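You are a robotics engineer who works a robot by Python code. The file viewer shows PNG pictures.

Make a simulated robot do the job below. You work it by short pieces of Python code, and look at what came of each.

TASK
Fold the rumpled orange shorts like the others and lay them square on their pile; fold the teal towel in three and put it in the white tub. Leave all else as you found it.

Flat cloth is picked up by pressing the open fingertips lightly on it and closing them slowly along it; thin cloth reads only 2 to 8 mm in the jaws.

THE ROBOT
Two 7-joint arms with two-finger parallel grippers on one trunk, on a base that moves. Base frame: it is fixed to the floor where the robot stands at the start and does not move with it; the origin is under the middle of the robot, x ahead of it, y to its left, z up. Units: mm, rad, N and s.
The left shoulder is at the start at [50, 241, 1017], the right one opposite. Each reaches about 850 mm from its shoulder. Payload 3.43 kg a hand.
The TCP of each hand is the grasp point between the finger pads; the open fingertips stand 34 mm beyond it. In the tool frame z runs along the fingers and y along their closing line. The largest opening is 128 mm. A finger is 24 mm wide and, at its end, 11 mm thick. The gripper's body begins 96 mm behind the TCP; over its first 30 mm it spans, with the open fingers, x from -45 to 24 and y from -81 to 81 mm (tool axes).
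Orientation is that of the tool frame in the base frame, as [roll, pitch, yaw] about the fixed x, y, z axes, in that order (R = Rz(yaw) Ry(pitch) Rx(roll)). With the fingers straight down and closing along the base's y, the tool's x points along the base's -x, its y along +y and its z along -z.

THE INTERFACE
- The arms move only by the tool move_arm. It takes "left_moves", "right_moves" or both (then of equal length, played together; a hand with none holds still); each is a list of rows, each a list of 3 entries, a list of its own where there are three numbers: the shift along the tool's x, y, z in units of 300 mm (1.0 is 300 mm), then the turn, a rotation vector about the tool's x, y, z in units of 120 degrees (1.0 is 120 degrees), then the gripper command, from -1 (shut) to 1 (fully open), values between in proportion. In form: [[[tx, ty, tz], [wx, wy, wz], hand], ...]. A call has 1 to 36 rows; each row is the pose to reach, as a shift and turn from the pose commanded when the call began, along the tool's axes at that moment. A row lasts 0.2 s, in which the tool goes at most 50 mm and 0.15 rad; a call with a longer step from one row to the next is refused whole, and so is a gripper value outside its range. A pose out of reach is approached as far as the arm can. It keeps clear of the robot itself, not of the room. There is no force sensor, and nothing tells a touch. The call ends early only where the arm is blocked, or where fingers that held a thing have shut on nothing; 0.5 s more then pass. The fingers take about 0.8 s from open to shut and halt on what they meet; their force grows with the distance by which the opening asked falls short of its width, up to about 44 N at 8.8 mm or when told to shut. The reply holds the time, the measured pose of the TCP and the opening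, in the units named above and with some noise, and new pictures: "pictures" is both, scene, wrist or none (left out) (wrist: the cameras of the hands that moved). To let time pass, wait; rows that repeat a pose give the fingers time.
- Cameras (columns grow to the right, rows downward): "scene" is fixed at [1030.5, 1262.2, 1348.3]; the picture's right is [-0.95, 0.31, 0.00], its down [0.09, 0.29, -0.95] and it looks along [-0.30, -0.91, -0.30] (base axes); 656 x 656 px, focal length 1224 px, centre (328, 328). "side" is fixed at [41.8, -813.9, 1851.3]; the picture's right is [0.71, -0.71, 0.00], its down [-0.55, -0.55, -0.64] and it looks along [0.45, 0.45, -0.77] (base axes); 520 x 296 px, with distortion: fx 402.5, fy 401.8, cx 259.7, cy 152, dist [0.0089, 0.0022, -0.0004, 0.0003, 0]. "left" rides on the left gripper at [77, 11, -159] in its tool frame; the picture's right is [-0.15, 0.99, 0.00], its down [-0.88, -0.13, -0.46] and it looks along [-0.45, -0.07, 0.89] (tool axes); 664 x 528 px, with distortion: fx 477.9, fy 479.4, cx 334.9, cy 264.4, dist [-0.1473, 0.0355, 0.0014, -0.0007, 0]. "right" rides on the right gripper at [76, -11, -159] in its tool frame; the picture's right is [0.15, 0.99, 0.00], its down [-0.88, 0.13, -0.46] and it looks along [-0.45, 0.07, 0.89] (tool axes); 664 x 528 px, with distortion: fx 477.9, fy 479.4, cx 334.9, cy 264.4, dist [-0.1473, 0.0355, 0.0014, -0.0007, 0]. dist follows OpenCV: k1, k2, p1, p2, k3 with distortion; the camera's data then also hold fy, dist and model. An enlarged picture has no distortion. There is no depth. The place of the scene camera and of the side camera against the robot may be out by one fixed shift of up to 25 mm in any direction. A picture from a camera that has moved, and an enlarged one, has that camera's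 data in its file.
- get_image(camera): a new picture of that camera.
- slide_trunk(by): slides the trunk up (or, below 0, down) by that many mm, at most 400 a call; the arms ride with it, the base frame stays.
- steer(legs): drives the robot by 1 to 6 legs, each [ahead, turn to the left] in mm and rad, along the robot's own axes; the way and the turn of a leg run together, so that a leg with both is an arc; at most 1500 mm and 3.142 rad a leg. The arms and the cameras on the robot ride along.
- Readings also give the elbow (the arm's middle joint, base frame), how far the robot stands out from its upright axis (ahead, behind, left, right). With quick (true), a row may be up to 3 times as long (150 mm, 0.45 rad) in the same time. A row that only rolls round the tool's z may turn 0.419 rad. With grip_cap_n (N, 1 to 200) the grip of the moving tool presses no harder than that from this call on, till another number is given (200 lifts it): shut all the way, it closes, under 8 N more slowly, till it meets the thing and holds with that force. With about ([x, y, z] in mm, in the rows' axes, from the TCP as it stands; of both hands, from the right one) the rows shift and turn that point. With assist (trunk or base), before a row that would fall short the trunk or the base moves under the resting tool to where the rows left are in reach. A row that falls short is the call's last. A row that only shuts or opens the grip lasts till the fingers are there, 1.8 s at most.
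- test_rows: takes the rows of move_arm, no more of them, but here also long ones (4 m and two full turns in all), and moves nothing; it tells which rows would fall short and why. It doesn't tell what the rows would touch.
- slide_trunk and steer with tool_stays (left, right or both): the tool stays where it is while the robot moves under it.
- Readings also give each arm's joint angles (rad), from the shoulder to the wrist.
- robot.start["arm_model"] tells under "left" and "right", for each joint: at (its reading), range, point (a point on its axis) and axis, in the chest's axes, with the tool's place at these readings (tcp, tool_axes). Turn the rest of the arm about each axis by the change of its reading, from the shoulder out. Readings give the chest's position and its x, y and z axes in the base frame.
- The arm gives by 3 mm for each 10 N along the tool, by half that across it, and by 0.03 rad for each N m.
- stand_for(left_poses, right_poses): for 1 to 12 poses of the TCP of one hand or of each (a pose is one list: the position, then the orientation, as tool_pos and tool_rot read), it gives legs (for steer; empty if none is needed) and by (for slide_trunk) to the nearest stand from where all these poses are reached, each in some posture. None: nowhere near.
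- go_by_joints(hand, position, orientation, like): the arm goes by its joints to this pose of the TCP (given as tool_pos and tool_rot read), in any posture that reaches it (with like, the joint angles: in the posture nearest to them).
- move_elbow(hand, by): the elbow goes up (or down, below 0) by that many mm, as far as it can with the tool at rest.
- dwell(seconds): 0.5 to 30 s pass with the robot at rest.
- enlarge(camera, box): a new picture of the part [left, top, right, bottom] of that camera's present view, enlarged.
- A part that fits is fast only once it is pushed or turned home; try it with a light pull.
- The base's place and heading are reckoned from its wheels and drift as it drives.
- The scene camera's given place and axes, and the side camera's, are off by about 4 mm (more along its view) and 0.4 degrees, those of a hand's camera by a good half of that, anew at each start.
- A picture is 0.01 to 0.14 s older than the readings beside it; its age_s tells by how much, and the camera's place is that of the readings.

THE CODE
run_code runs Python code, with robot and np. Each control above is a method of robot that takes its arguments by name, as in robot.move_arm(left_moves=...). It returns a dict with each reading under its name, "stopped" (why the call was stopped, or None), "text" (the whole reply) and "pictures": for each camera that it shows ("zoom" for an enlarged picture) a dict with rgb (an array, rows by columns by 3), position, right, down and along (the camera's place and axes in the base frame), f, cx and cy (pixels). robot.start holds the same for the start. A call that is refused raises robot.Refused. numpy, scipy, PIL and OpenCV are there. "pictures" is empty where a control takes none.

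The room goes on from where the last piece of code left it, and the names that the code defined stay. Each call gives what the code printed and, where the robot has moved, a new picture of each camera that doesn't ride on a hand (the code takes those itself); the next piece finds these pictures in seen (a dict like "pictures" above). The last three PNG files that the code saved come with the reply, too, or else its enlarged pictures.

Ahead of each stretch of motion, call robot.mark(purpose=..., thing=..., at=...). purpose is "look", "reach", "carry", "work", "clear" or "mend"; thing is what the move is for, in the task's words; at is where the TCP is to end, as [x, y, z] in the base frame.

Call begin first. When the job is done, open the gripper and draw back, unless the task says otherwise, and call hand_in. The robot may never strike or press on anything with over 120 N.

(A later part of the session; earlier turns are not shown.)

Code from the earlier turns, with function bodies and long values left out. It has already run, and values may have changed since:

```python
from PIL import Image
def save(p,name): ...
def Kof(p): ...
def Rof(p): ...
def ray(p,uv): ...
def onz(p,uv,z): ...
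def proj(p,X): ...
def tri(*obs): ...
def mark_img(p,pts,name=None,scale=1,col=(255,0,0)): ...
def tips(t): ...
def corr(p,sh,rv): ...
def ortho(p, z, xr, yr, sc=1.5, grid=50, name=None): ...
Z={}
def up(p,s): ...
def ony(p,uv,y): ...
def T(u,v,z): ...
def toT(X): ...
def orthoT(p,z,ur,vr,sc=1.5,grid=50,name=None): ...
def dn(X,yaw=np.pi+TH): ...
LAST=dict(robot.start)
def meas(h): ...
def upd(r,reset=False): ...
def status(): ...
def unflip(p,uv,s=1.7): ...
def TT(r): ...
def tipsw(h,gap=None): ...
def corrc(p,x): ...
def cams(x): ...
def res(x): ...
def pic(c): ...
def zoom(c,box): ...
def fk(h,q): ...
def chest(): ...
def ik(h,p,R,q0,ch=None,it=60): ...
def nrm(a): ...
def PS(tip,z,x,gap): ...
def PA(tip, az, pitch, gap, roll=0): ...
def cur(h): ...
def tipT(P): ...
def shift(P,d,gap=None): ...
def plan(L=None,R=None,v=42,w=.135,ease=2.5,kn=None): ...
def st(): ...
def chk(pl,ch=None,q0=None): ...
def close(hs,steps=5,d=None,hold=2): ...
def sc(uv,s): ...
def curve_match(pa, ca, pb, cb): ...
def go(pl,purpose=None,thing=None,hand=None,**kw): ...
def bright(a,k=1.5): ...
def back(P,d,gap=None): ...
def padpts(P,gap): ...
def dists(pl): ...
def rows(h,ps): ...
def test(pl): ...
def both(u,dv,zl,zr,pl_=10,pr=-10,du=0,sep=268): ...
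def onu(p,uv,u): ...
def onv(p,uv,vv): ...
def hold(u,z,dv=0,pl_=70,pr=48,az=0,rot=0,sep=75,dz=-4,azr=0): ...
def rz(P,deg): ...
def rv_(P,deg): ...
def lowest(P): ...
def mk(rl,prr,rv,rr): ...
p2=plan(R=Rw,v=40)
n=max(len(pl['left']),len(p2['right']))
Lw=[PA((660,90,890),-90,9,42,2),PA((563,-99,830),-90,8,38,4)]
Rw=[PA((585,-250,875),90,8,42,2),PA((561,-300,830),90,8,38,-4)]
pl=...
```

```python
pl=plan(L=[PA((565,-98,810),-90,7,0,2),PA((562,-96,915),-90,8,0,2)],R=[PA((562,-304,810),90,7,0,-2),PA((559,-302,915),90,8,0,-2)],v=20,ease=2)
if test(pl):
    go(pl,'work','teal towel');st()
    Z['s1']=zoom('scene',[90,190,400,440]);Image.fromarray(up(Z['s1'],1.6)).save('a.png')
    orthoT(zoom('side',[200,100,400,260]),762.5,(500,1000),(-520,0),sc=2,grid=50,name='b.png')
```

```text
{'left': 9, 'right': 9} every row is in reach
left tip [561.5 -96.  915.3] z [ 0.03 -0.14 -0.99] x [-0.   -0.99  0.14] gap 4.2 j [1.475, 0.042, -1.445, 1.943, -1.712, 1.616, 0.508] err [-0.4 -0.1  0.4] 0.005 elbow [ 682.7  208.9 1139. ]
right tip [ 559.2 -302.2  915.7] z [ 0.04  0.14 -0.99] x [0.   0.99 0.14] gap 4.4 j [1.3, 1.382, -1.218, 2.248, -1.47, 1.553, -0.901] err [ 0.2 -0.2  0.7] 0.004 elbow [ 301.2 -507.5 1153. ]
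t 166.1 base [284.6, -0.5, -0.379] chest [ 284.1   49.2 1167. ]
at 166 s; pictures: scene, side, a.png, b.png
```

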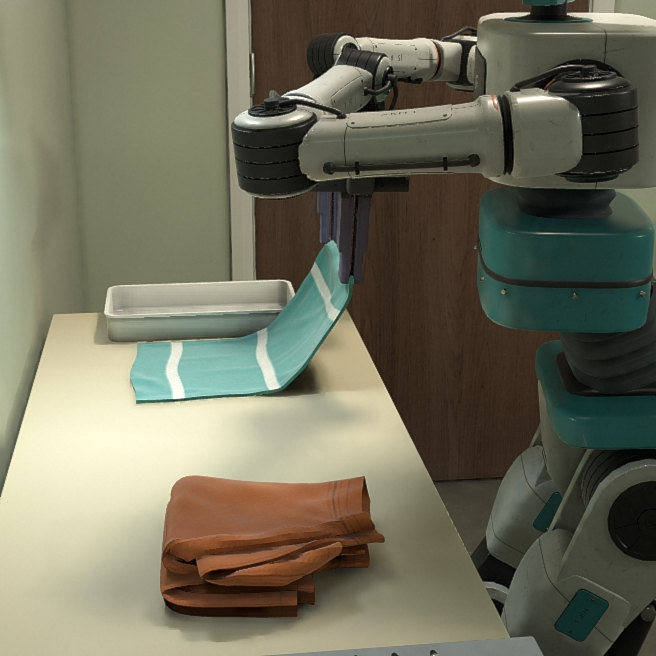

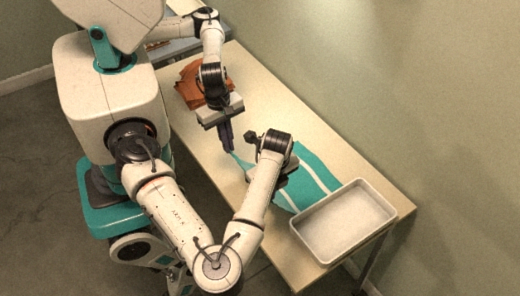

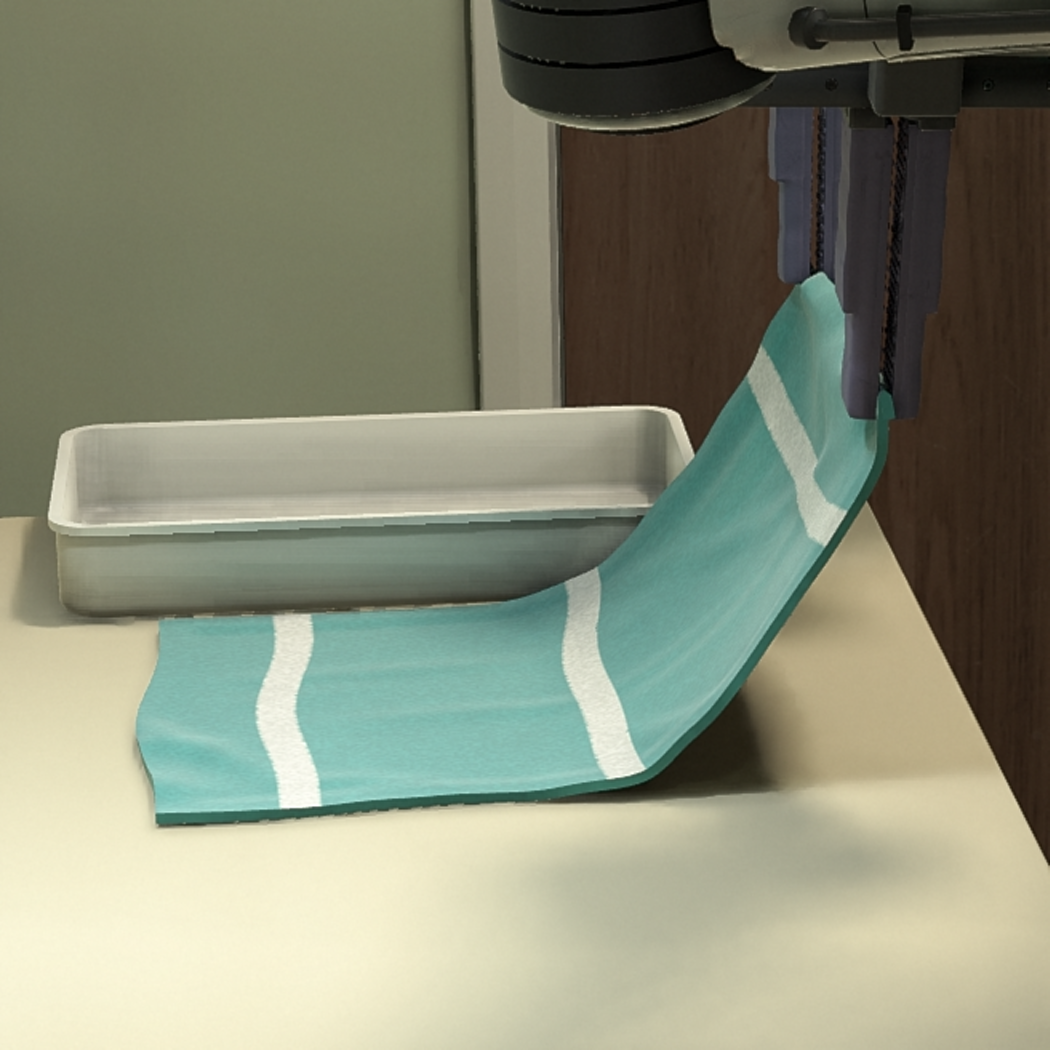

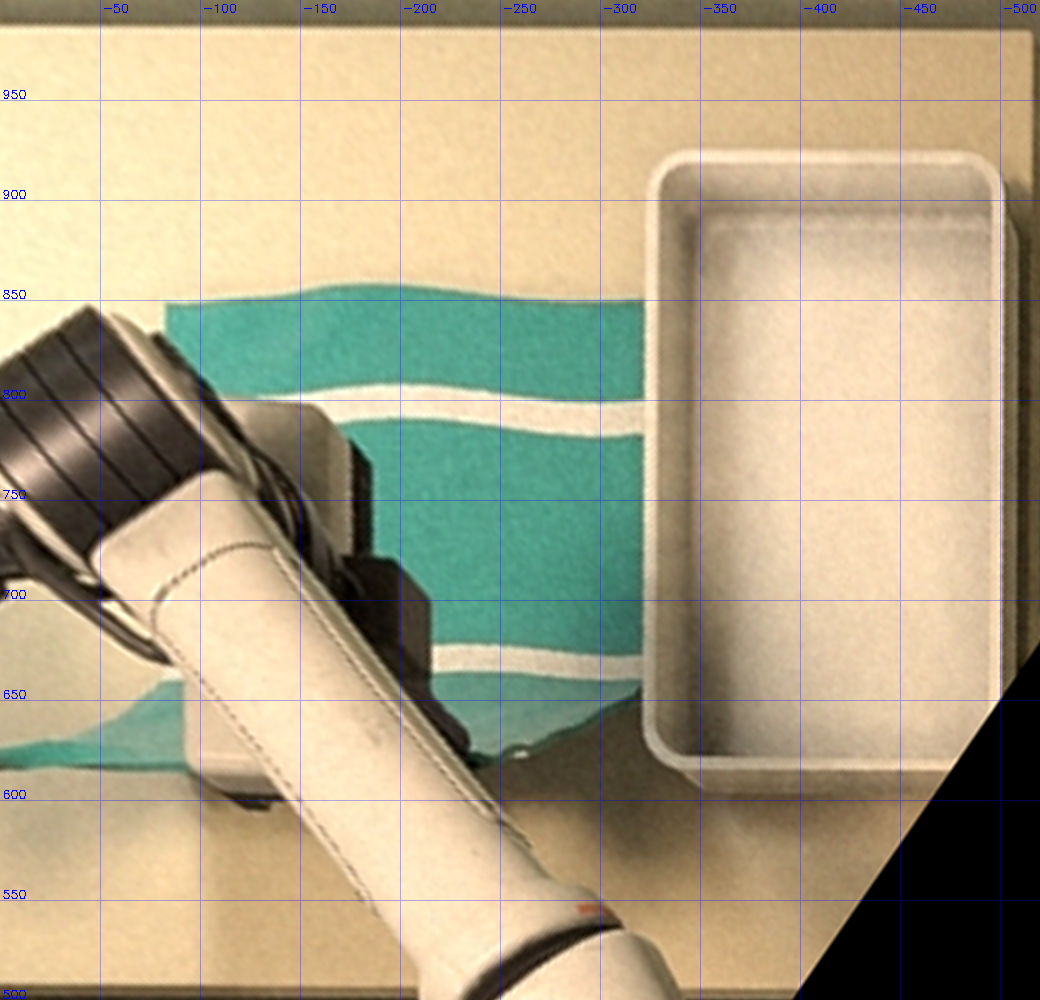

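```python
arc=[(566,882,2),(600,876,-4),(645,860,-12),(682,828,-20),(699,795,-25),(702,773,-27)]
n=len(arc)
Lw=[PA((u+1,-96-5*(i+1)/n,z),-90,8,0,r) for i,(u,z,r) in enumerate(arc)]
Rw=[PA((u-1,-302-5*(i+1)/n,z),90,8,0,-r) for i,(u,z,r) in enumerate(arc)]
pl=plan(L=Lw,R=Rw,v=20,ease=2.5);chk(pl)
if test(pl):
    go(pl,'work','teal towel');st()
    Z['s1']=zoom('scene',[110,270,370,440]);Image.fromarray(up(Z['s1'],1.6)).save('a.png')
    L1=pic('left');R1=pic('right')
    a=orthoT(L1,765,(560,880),(-230,-40),sc=3,grid=20);b=orthoT(R1,765,(560,880),(-370,-180),sc=3,grid=20);Image.fromarray(np.hstack([a,b])).save('b.png')
```

```text
left worst (0.1, 0.0) margin 0.32 end q [ 1.22 -0.08 -1.44  0.74 -1.46  1.57 -0.62]
right worst (0.1, 0.0) margin 0.2 end q [ 1.26  0.45 -1.47  0.8  -1.55  1.8  -1.45]
{'left': 14, 'right': 14} every row is in reach
left tip [ 703.6 -101.2  773.8] z [-0.45 -0.12 -0.88] x [ 0.   -0.99  0.14] gap 4.0 j [1.22, -0.086, -1.438, 0.733, -1.459, 1.567, -0.616] err [ 0.5 -0.3  0.8] 0.006 elbow [ 655.4  174.5 1065. ]
right tip [ 701.8 -306.6  773.7] z [-0.45  0.12 -0.89] x [-0.    0.99  0.14] gap 4.2 j [1.255, 0.454, -1.461, 0.805, -1.559, 1.796, -1.443] err [0.6 0.5 0.8] 0.007 elbow [ 531.7 -366.2 1081. ]
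t 169.9 base [284.6, -0.5, -0.379] chest [ 284.    49.2 1167.8]
at 170 s; pictures: scene, side, a.png, b.png
```

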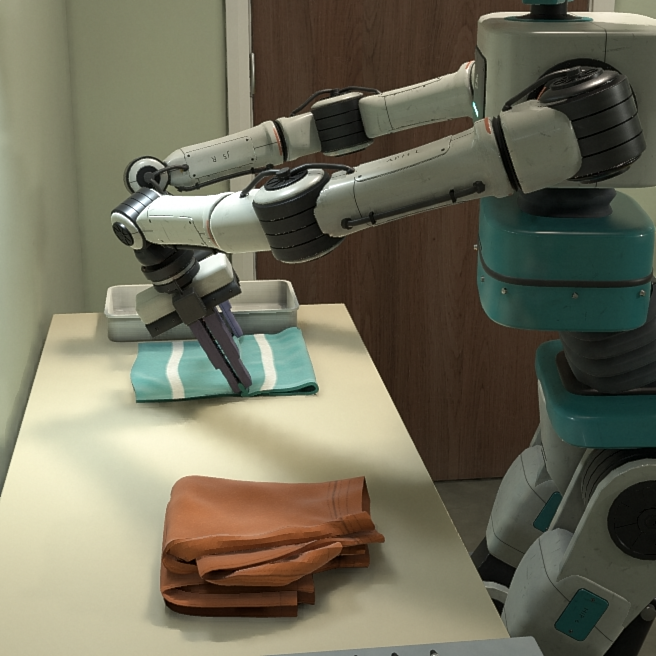

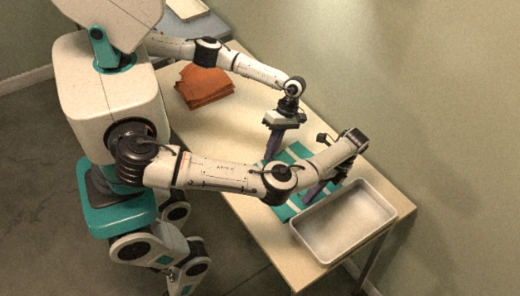

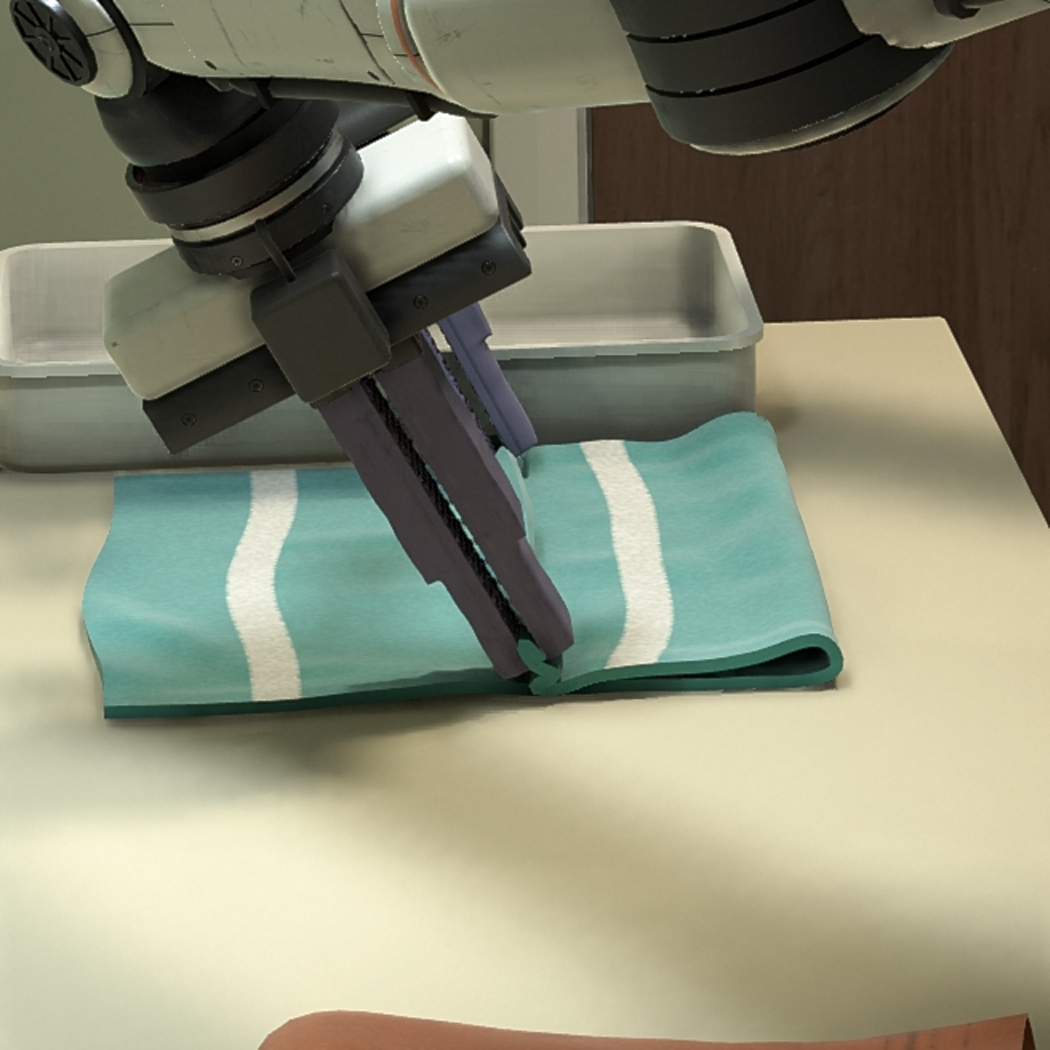

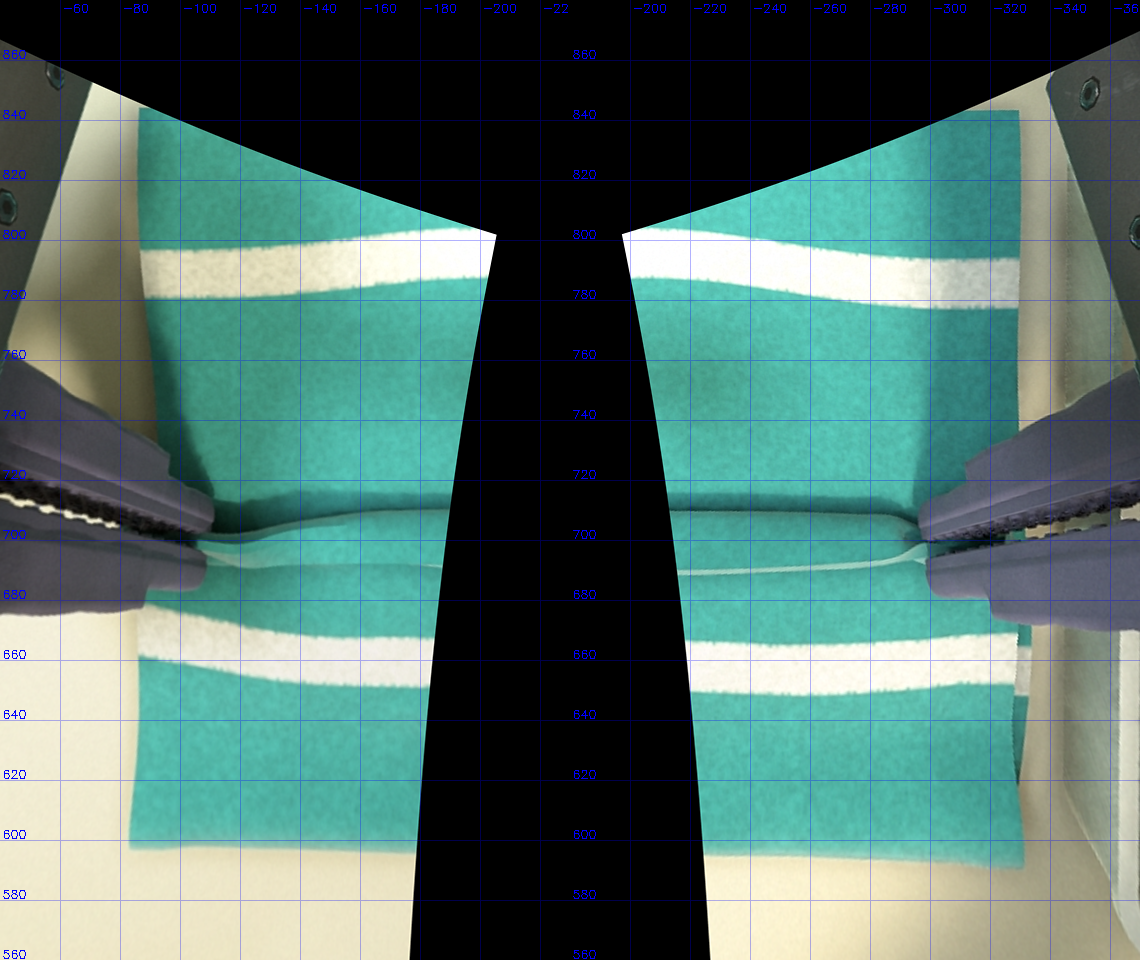

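```python
arc=[(690,803,-22),(650,842,-14),(605,858,-6),(572,853,-2),(604,853,-7),(642,839,-14),(668,813,-21),(680,788,-26),(684,774,-28)]
Lw=[PA((u+1,-101,z),-90,8,0,r) for u,z,r in arc]
Rw=[PA((u-1,-307,z),90,8,0,-r) for u,z,r in arc]
pl=plan(L=Lw,R=Rw,v=22,ease=2.5)
if test(pl):
    go(pl,'mend','teal towel');st()
    Z['s1']=zoom('scene',[110,270,370,440]);Image.fromarray(up(Z['s1'],1.6)).save('a.png')
    L1=pic('left');R1=pic('right')
    a=orthoT(L1,767,(560,880),(-230,-40),sc=3,grid=20);b=orthoT(R1,767,(560,880),(-370,-180),sc=3,grid=20);Image.fromarray(np.hstack([a,b])).save('b.png')
```

```text
{'left': 18, 'right': 18} every row is in reach
left tip [ 684.9 -101.1  774.5] z [-0.47 -0.13 -0.87] x [ 0.   -0.99  0.14] gap 3.8 j [1.208, -0.045, -1.452, 0.838, -1.435, 1.553, -0.562] err [-0.  -0.   0.5] 0.004 elbow [ 657.4  186.  1060. ]
right tip [ 683.3 -306.8  774. ] z [-0.47  0.12 -0.88] x [0.   0.99 0.14] gap 4.0 j [1.23, 0.515, -1.438, 0.916, -1.559, 1.812, -1.393] err [0.2 0.1 0.1] 0.004 elbow [ 518.3 -381.8 1077. ]
t 174.2 base [284.6, -0.5, -0.379] chest [ 284.1   49.3 1167.8]
at 174 s; pictures: scene, side, a.png, b.png
```

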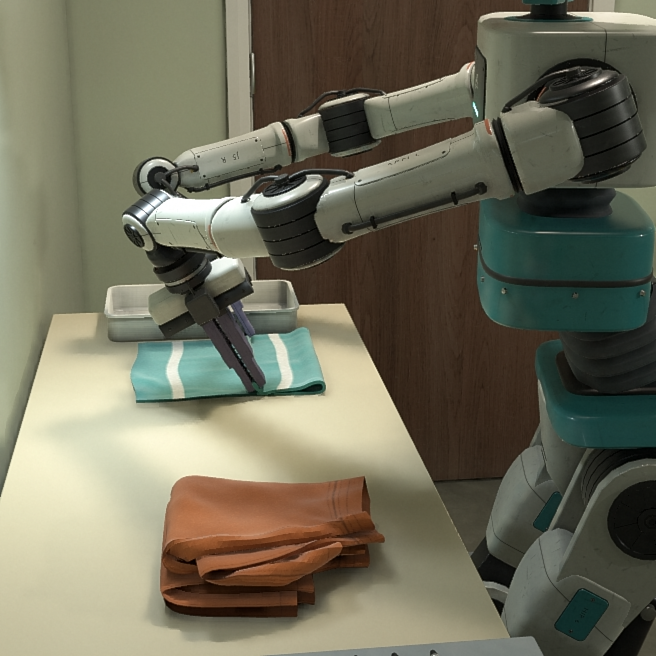

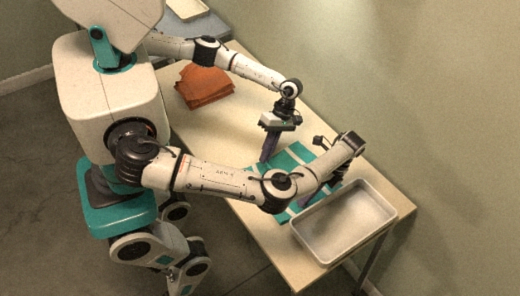

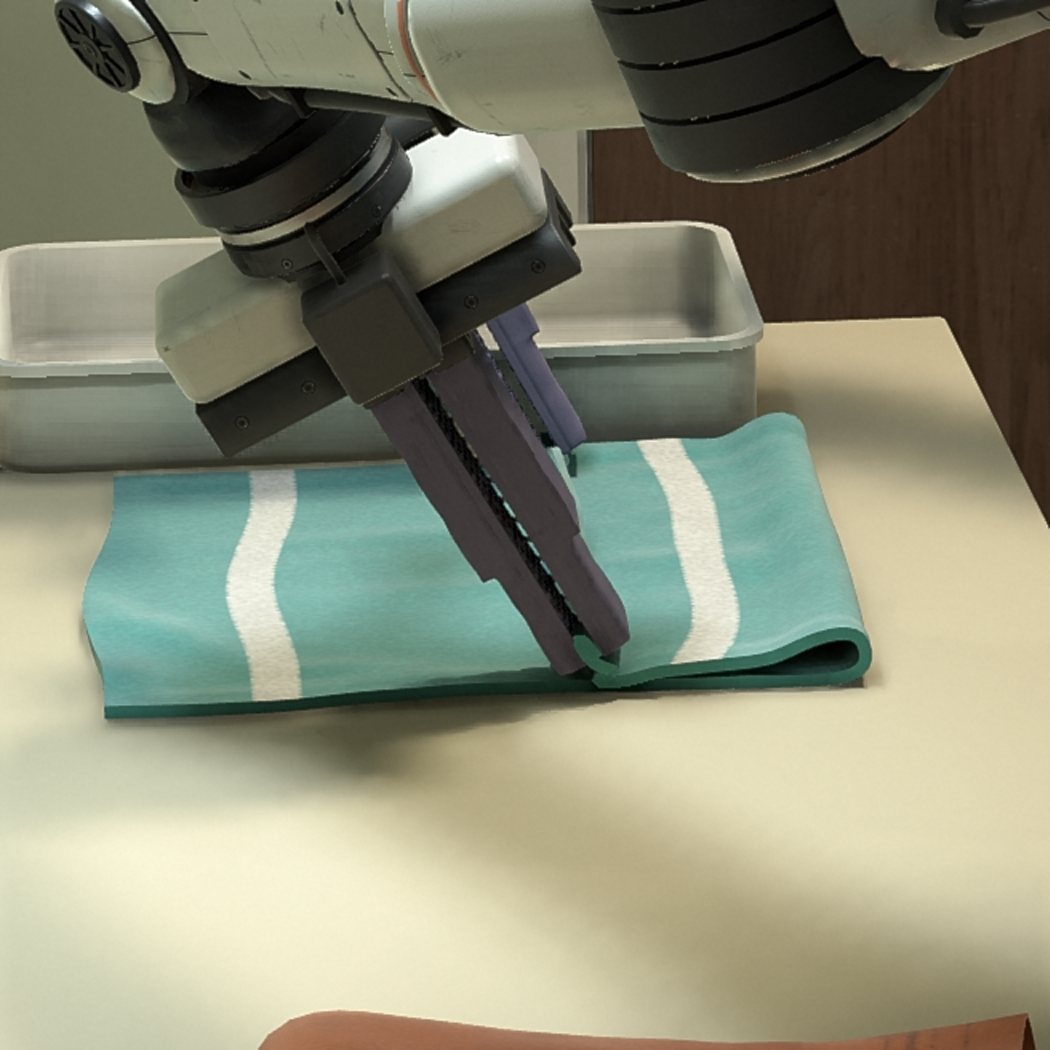

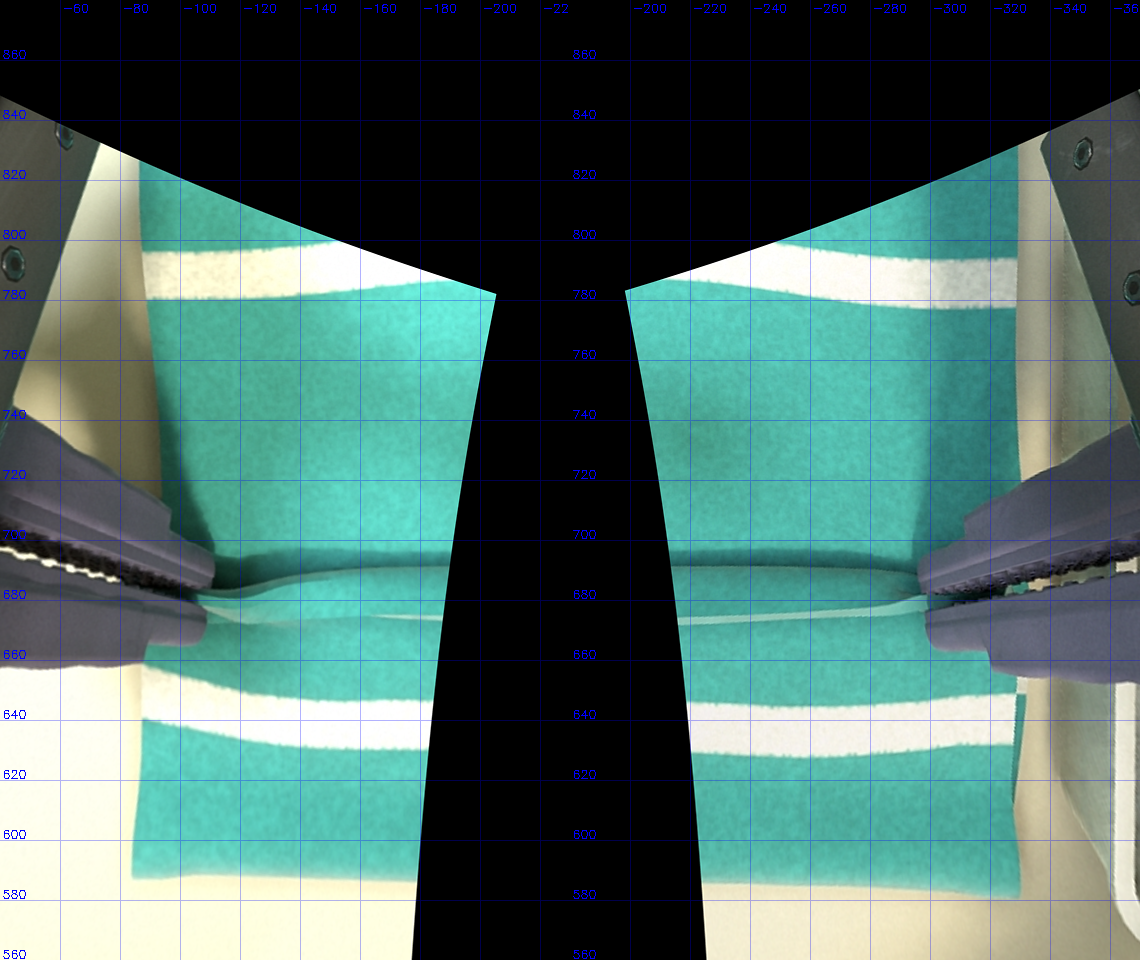

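```python
l0,r0=cur('left'),cur('right')
go({'left':[shift(l0,(0,0,2.5),18)],'right':[shift(r0,(0,0,2.5),18)]},'clear','teal towel')
pth=[(697,773,-14,18),(714,771,-5,18),(738,772,0,20),(775,800,0,32),(825,815,0,38)]
Lw=[PA((u+1,-102-1*i,z),-90,8+i,g,r) for i,(u,z,r,g) in enumerate(pth)]
Rw=[PA((u-1,-307-1*i,z),90,8,g,-r) for i,(u,z,r,g) in enumerate(pth)]
pl=plan(L=Lw,R=Rw,v=18,ease=2);chk(pl)
if test(pl):
    go(pl,'reach','teal towel');st()
    Z['s1']=zoom('scene',[110,270,370,440]);Image.fromarray(up(Z['s1'],1.6)).save('a.png')
    L1=pic('left');R1=pic('right')
    a=orthoT(L1,764,(620,900),(-230,-40),sc=3,grid=20);b=orthoT(R1,764,(620,900),(-370,-180),sc=3,grid=20);Image.fromarray(np.hstack([a,b])).save('b.png')
```

```text
left worst (0.1, 0.0) margin 0.39 end q [ 1.36  0.04 -1.5   0.96 -1.68  1.31 -0.47]
right worst (0, 0) margin 0.24 end q [ 1.31  0.51 -1.31  0.91 -1.69  1.51 -1.4 ]
{'left': 11, 'right': 11} every row is in reach
left tip [ 825.7 -106.7  815.5] z [-0.   -0.21 -0.98] x [-0.   -0.98  0.21] gap 37.8 j [1.36, 0.042, -1.499, 0.96, -1.682, 1.314, -0.475] err [-0.3 -0.7  0.5] 0.002 elbow [ 677.4  210.  1104. ]
right tip [ 824.6 -311.2  815.7] z [-0.    0.14 -0.99] x [0.   0.99 0.14] gap 35.9 j [1.319, 0.506, -1.332, 0.894, -1.674, 1.503, -1.408] err [ 0.7 -0.3  0.7] 0.004 elbow [ 527.3 -381.2 1102. ]
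t 177.6 base [284.6, -0.5, -0.38] chest [ 284.1   49.2 1167.8]
at 178 s; pictures: scene, side, a.png, b.png
```

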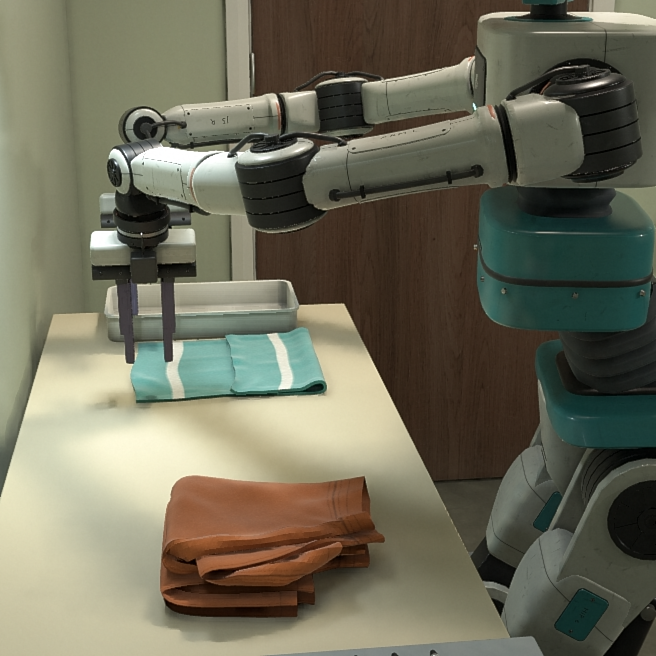

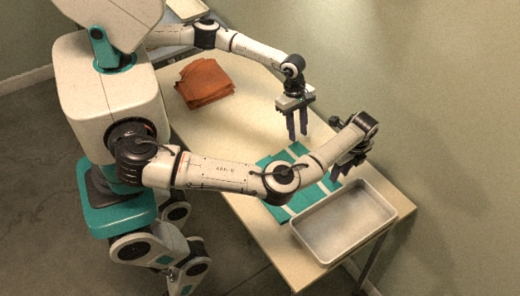

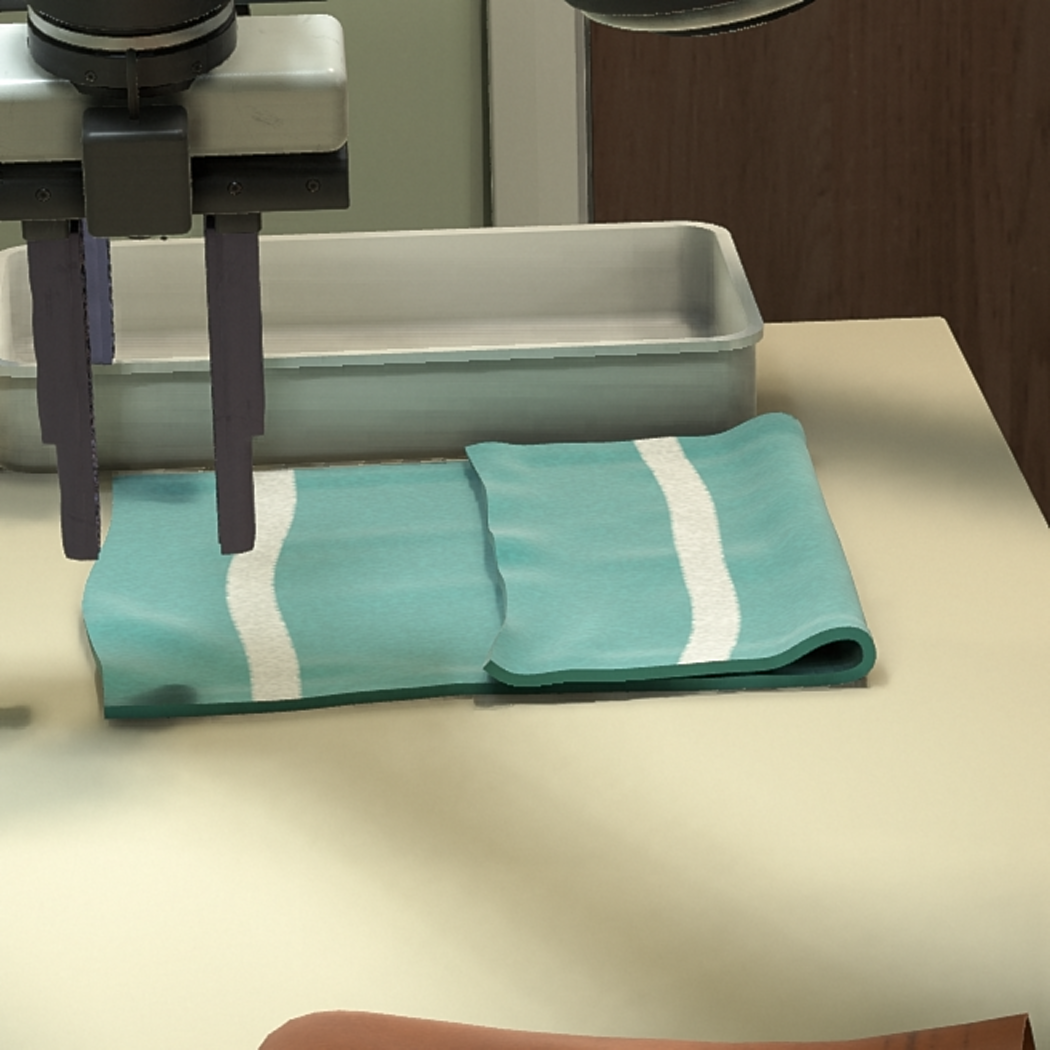

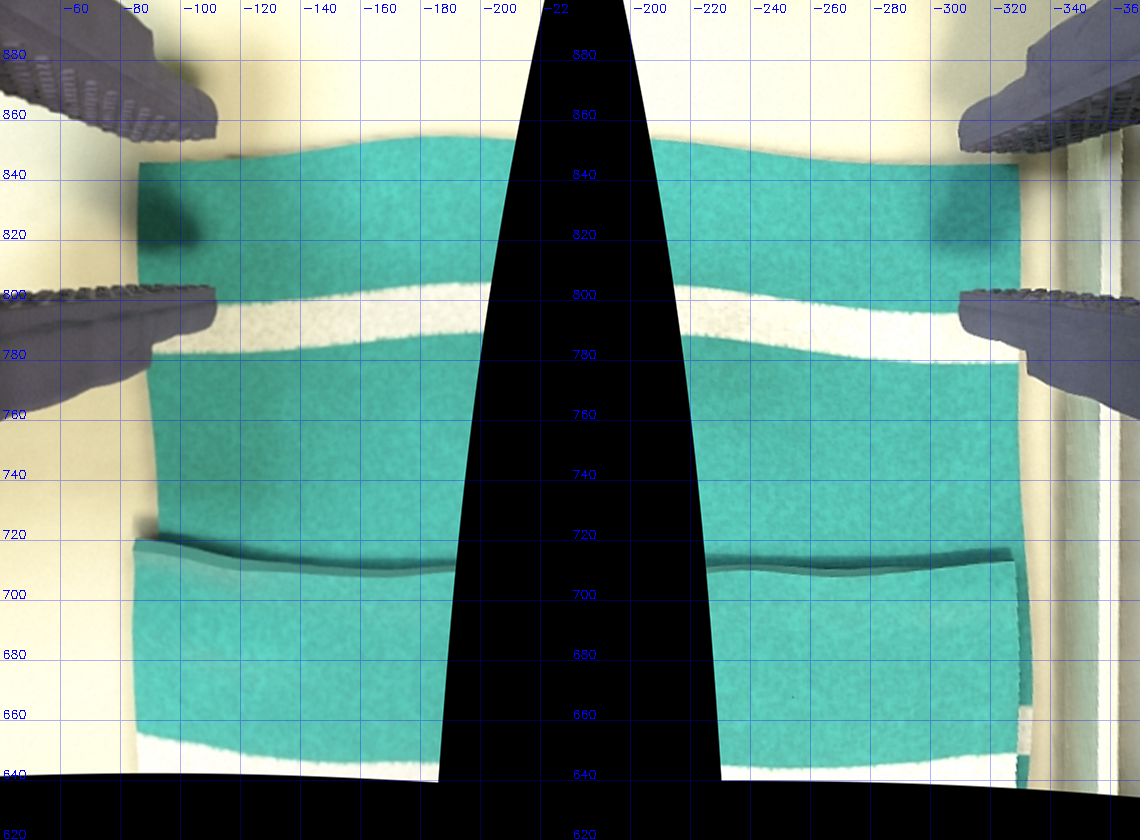

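```python
pl=plan(L=[PA((836,-105,785),-90,9,38,-2),PA((837,-105,760.5),-90,8,38,-2)],R=[PA((835,-311,785),90,7,38,2),PA((836,-311,760.3),90,7,38,2)],v=22)
if test(pl):
    go(pl,'reach','teal towel');st()
    go(close(['left','right'],5,d=(-13,0,0.5),hold=0));st()
    Image.fromarray(up(zoom('scene',[105,310,215,420]),1.3)).save('a.png')
    arc=[(816,793,0),(786,835,5),(746,856,10),(704,857,15),(665,841,20),(638,811,24),(628,780,26)]
    Lw=[PA((u+1,-105+2*(i/6),z),-90,8,0,r) for i,(u,z,r) in enumerate(arc)]
    Rw=[PA((u-1,-311+2*(i/6),z),90,8,0,-r) for i,(u,z,r) in enumerate(arc)]
    pl=plan(L=Lw,R=Rw,v=20,ease=2.5);chk(pl);test(pl)
```

```text
{'left': 5, 'right': 5} every row is in reach
left tip [ 836.9 -105.2  763.2] z [-0.04 -0.14 -0.99] x [-0.   -0.99  0.14] gap 37.8 j [1.3, -0.147, -1.525, 0.565, -1.669, 1.307, -0.681] err [ 0.  -0.3  2.8] 0.006 elbow [ 655.   154.1 1088. ]
right tip [ 836.7 -311.5  763.4] z [-0.03  0.12 -0.99] x [0.   0.99 0.12] gap 35.9 j [1.278, 0.339, -1.361, 0.586, -1.695, 1.433, -1.548] err [ 0.7 -0.3  3.1] 0.006 elbow [ 550.7 -336.3 1086. ]
t 179.1 base [284.6, -0.5, -0.38] chest [ 283.2   49.6 1168. ]
left tip [ 825.4 -106.2  764. ] z [-0.04 -0.14 -0.99] x [-0.01 -0.99  0.14] gap 6.7 j [1.297, -0.098, -1.536, 0.691, -1.682, 1.306, -0.602] err [ 1.5 -1.2  3. ] 0.007 elbow [ 660.4  169.3 1086. ]
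right tip [ 825.4 -310.5  764. ] z [-0.03  0.12 -0.99] x [-0.    0.99  0.12] gap 4.2 j [1.262, 0.412, -1.363, 0.728, -1.696, 1.436, -1.484] err [2.3 0.6 3.2] 0.005 elbow [ 539.  -355.8 1083. ]
t 180.4 base [284.6, -0.5, -0.379] chest [ 283.4   49.5 1167.8]
left worst (0.1, 0.0) margin 0.33 end q [ 1.35 -0.07 -1.9   1.86 -2.32  1.52  0.72]
right worst (0, 0) margin 0.28 end q [ 0.89  1.42 -1.42  2.23 -2.24  0.81 -0.72]
{'left': 17, 'right': 17} every row is in reach
at 180 s; pictures: scene, side, a.png
```

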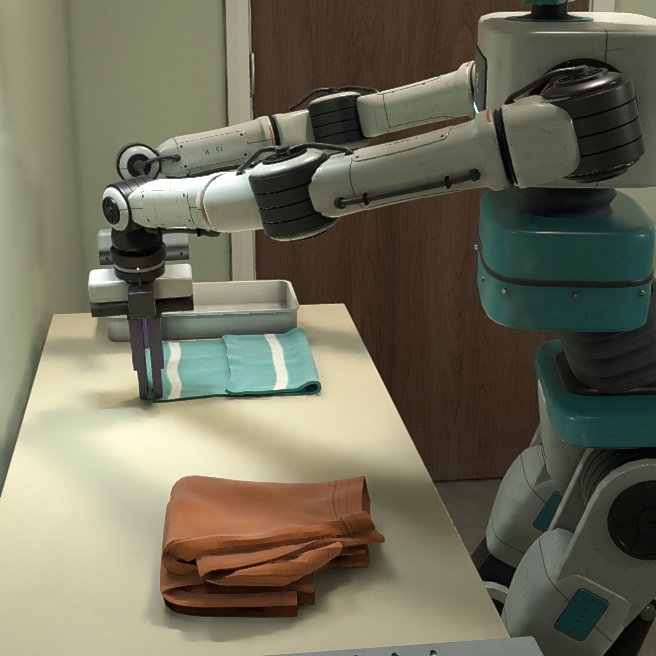

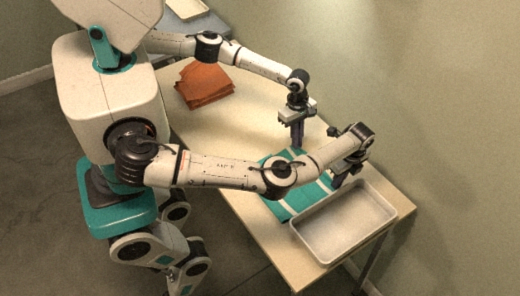

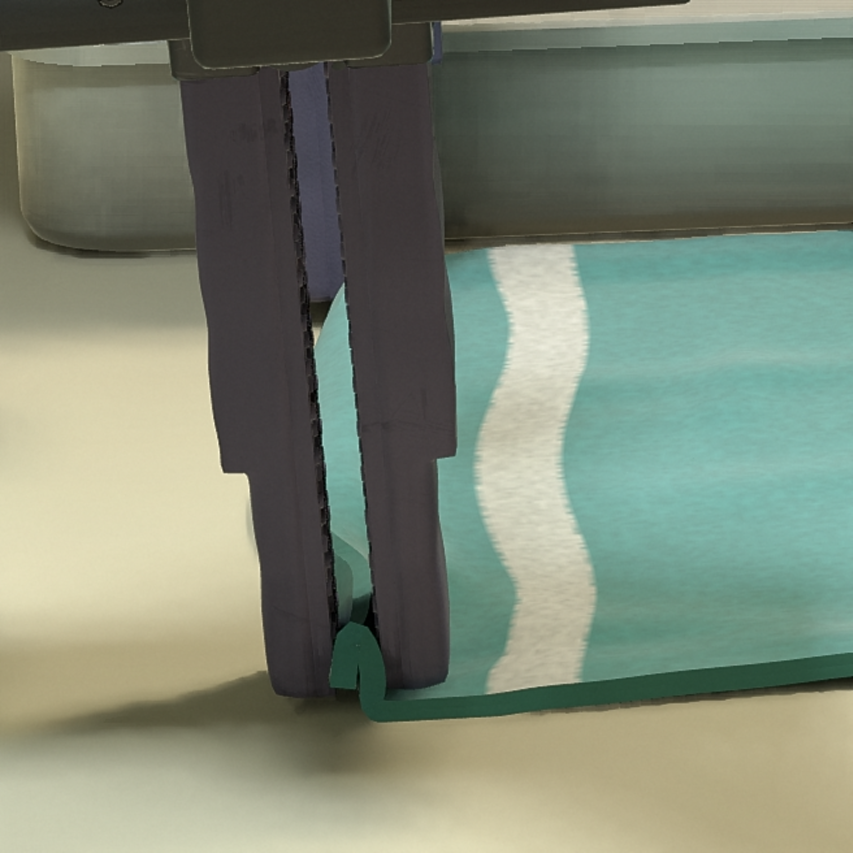

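```python
arc=[(821,793,0),(793,835,5),(753,855,10),(712,856,15),(673,840,20),(646,811,24),(636,780,26)]
Lw=[PA((u+1,-105+2*(i/6),z),-90,8,0,r) for i,(u,z,r) in enumerate(arc)]
Rw=[PA((u-1,-311+2*(i/6),z),90,8,0,-r) for i,(u,z,r) in enumerate(arc)]
pl=plan(L=Lw,R=Rw,v=20,ease=2.5)
if test(pl):
    go(pl,'work','teal towel');st()
    Z['s1']=zoom('scene',[170,280,370,430]);Image.fromarray(up(Z['s1'],1.6)).save('a.png')
    L1=pic('left');R1=pic('right')
    a=orthoT(L1,771,(540,780),(-230,-40),sc=3,grid=20);b=orthoT(R1,771,(540,780),(-370,-180),sc=3,grid=20);Image.fromarray(np.hstack([a,b])).save('b.png')
```

```text
{'left': 17, 'right': 17} every row is in reach
left tip [ 637.1 -103.5  780.1] z [ 0.43 -0.13 -0.89] x [-0.01 -0.99  0.14] gap 3.6 j [1.33, -0.047, -1.874, 1.847, -2.335, 1.522, 0.674] err [ 0.2 -0.4  0.1] 0.007 elbow [ 666.8  184.7 1088. ]
right tip [ 635.4 -309.   780.5] z [ 0.44  0.13 -0.89] x [-0.    0.99  0.14] gap 3.8 j [0.908, 1.395, -1.417, 2.208, -2.218, 0.815, -0.738] err [ 0.4 -0.1  0.4] 0.004 elbow [ 285.5 -505.2 1124. ]
t 184.3 base [284.6, -0.5, -0.38] chest [ 284.1   49.2 1167.3]
at 184 s; pictures: scene, side, a.png, b.png
```

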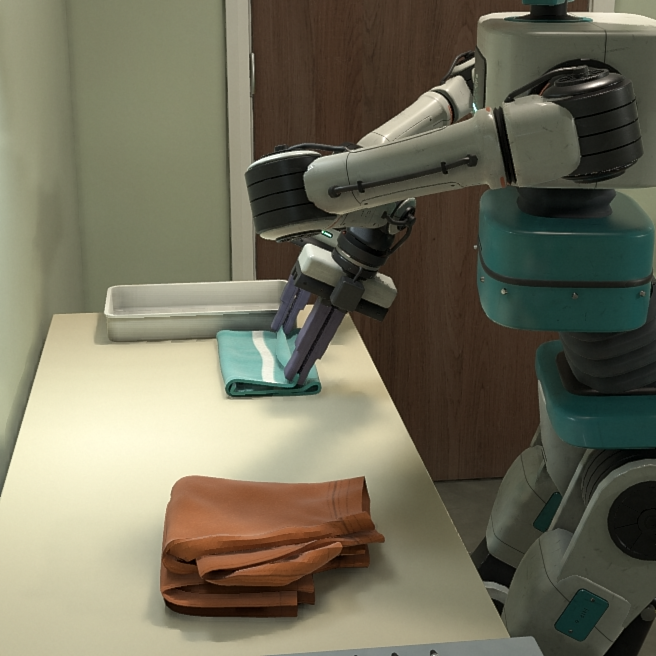

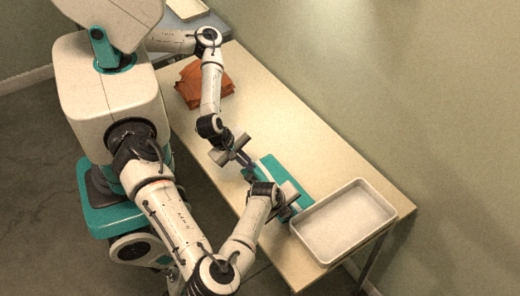

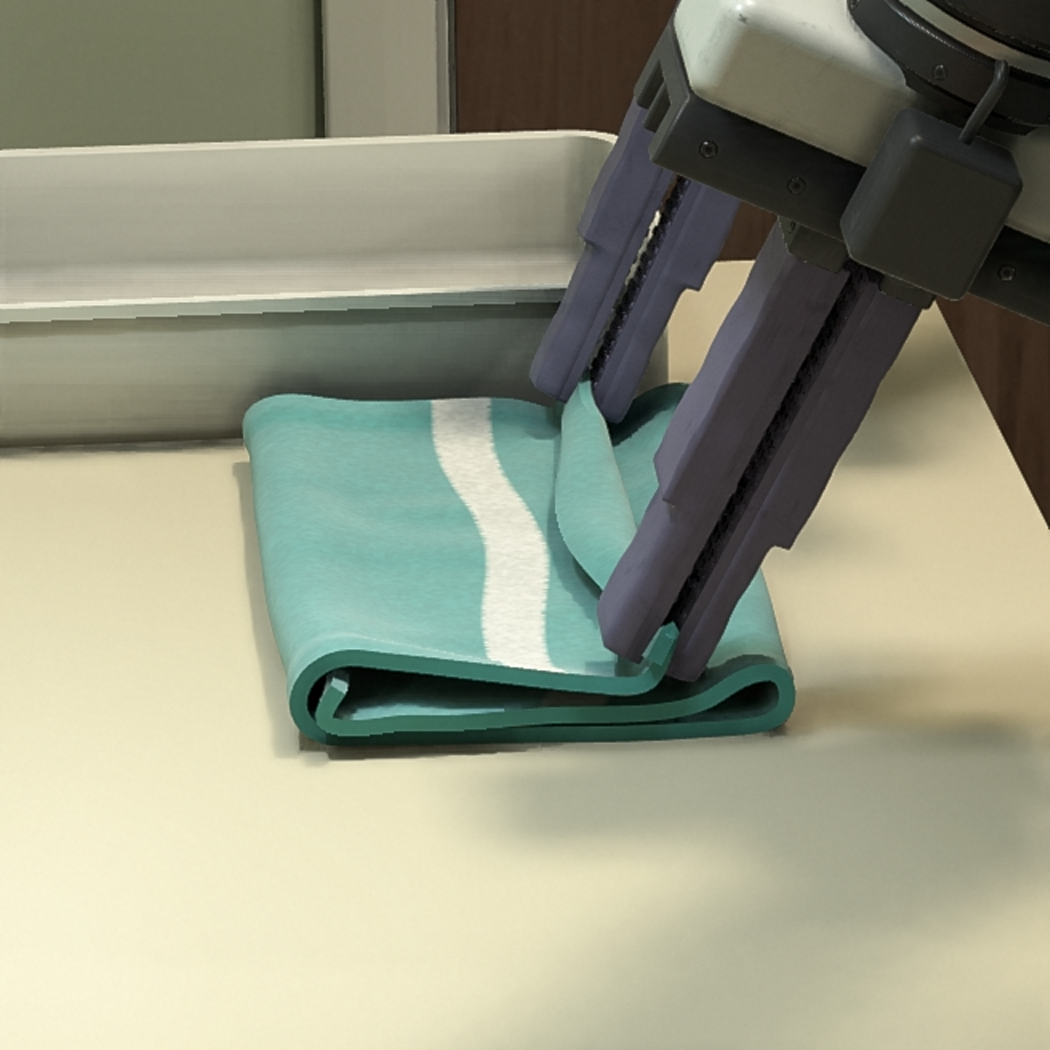

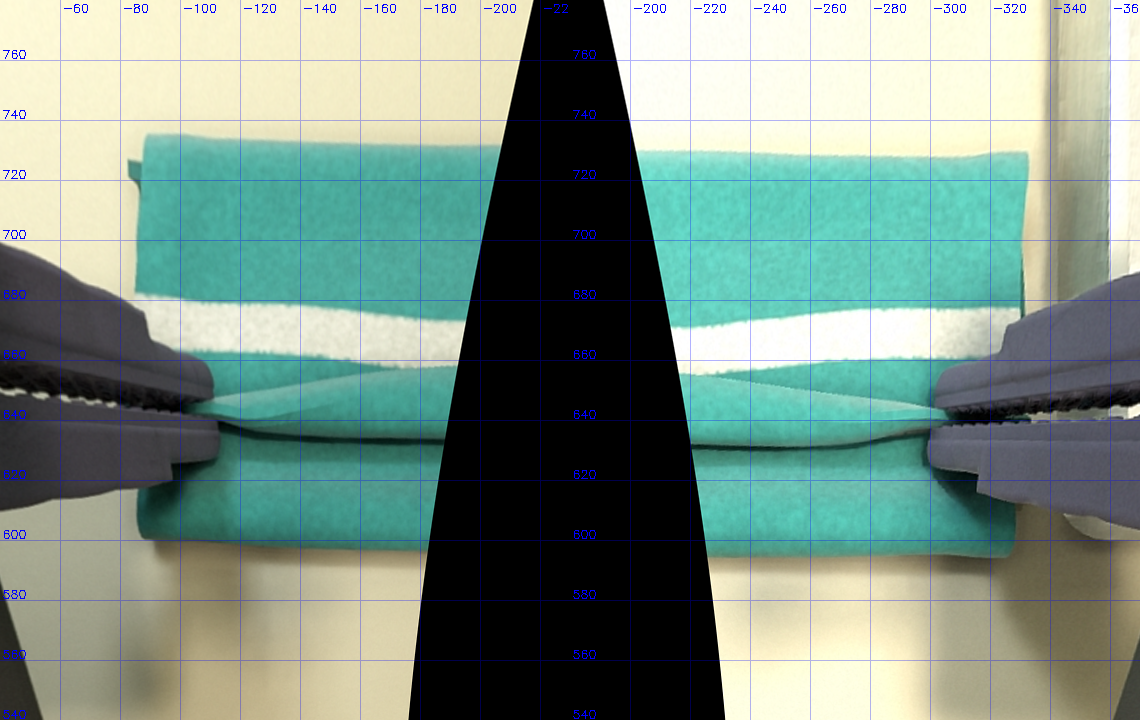

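```python
l0,r0=cur('left'),cur('right')
go({'left':[shift(l0,(0,0,2.5),18)],'right':[shift(r0,(0,0,2.5),18)]},'clear','teal towel')
pth=[(623,779,14,18),(606,778,6,18),(586,781,3,20),(574,812,2,26)]
Lw=[PA((u+1,-103,z),-90,8,g,r) for i,(u,z,r,g) in enumerate(pth)]
Rw=[PA((u-1,-309,z),90,8,g,-r) for i,(u,z,r,g) in enumerate(pth)]
p1=plan(L=Lw,R=Rw,v=15,ease=2);chk(p1)
if test(p1):
    go(p1,'work','teal towel')
    pl=plan(L=[PA((590,-10,880),-85,8,70,0),PA((600,170,930),-80,5,110,0)],R=[PA((620,-250,850),55,4,44,0),PA((664,-104,835),0,0,52,-7)],v=42);chk(pl)
    if test(pl):
        go(pl,'reach','teal towel');st()
    Z['s1']=zoom('scene',[170,280,370,430]);Image.fromarray(up(Z['s1'],1.6)).save('a.png')
    R1=pic('right');orthoT(R1,771,(560,780),(-300,-20),sc=3.5,grid=20,name='b.png')
```

```text
left worst (0.1, 0.0) margin 0.38 end q [ 1.33  0.06 -1.66  1.85 -1.92  1.43  0.45]
right worst (0.1, 0.0) margin 0.33 end q [ 1.09  1.33 -1.36  2.14 -1.71  1.31 -0.96]
{'left': 8, 'right': 8} every row is in reach
left worst (0.2, 0.0) margin 0.02 end q [ 1.5   1.03 -1.35  2.49 -1.49  1.61  0.27]
right worst (0.1, 0.0) margin 0.2 end q [ 1.23  0.37 -1.4   1.83 -1.91  1.81  1.21]
{'left': 14, 'right': 14} every row is in reach
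left tip [601.  169.5 930.5] z [ 0.01 -0.08 -1.  ] x [ 0.17 -0.98  0.08] gap 109.4 j [1.506, 1.019, -1.353, 2.482, -1.48, 1.616, 0.258] err [ 1.1 -0.6  0.5] 0.008 elbow [ 605.6  489.6 1159. ]
right tip [ 665.  -104.   835.4] z [ 0.   -0.12 -0.99] x [ 1. -0.  0.] gap 50.7 j [1.302, 0.379, -1.473, 1.829, -1.857, 1.747, 1.234] err [0.9 0.  0.4] 0.005 elbow [ 546.6 -347.2 1090. ]
t 190.3 base [284.6, -0.5, -0.38] chest [ 284.1   49.1 1166.7]
at 190 s; pictures: scene, side, a.png, b.png
```

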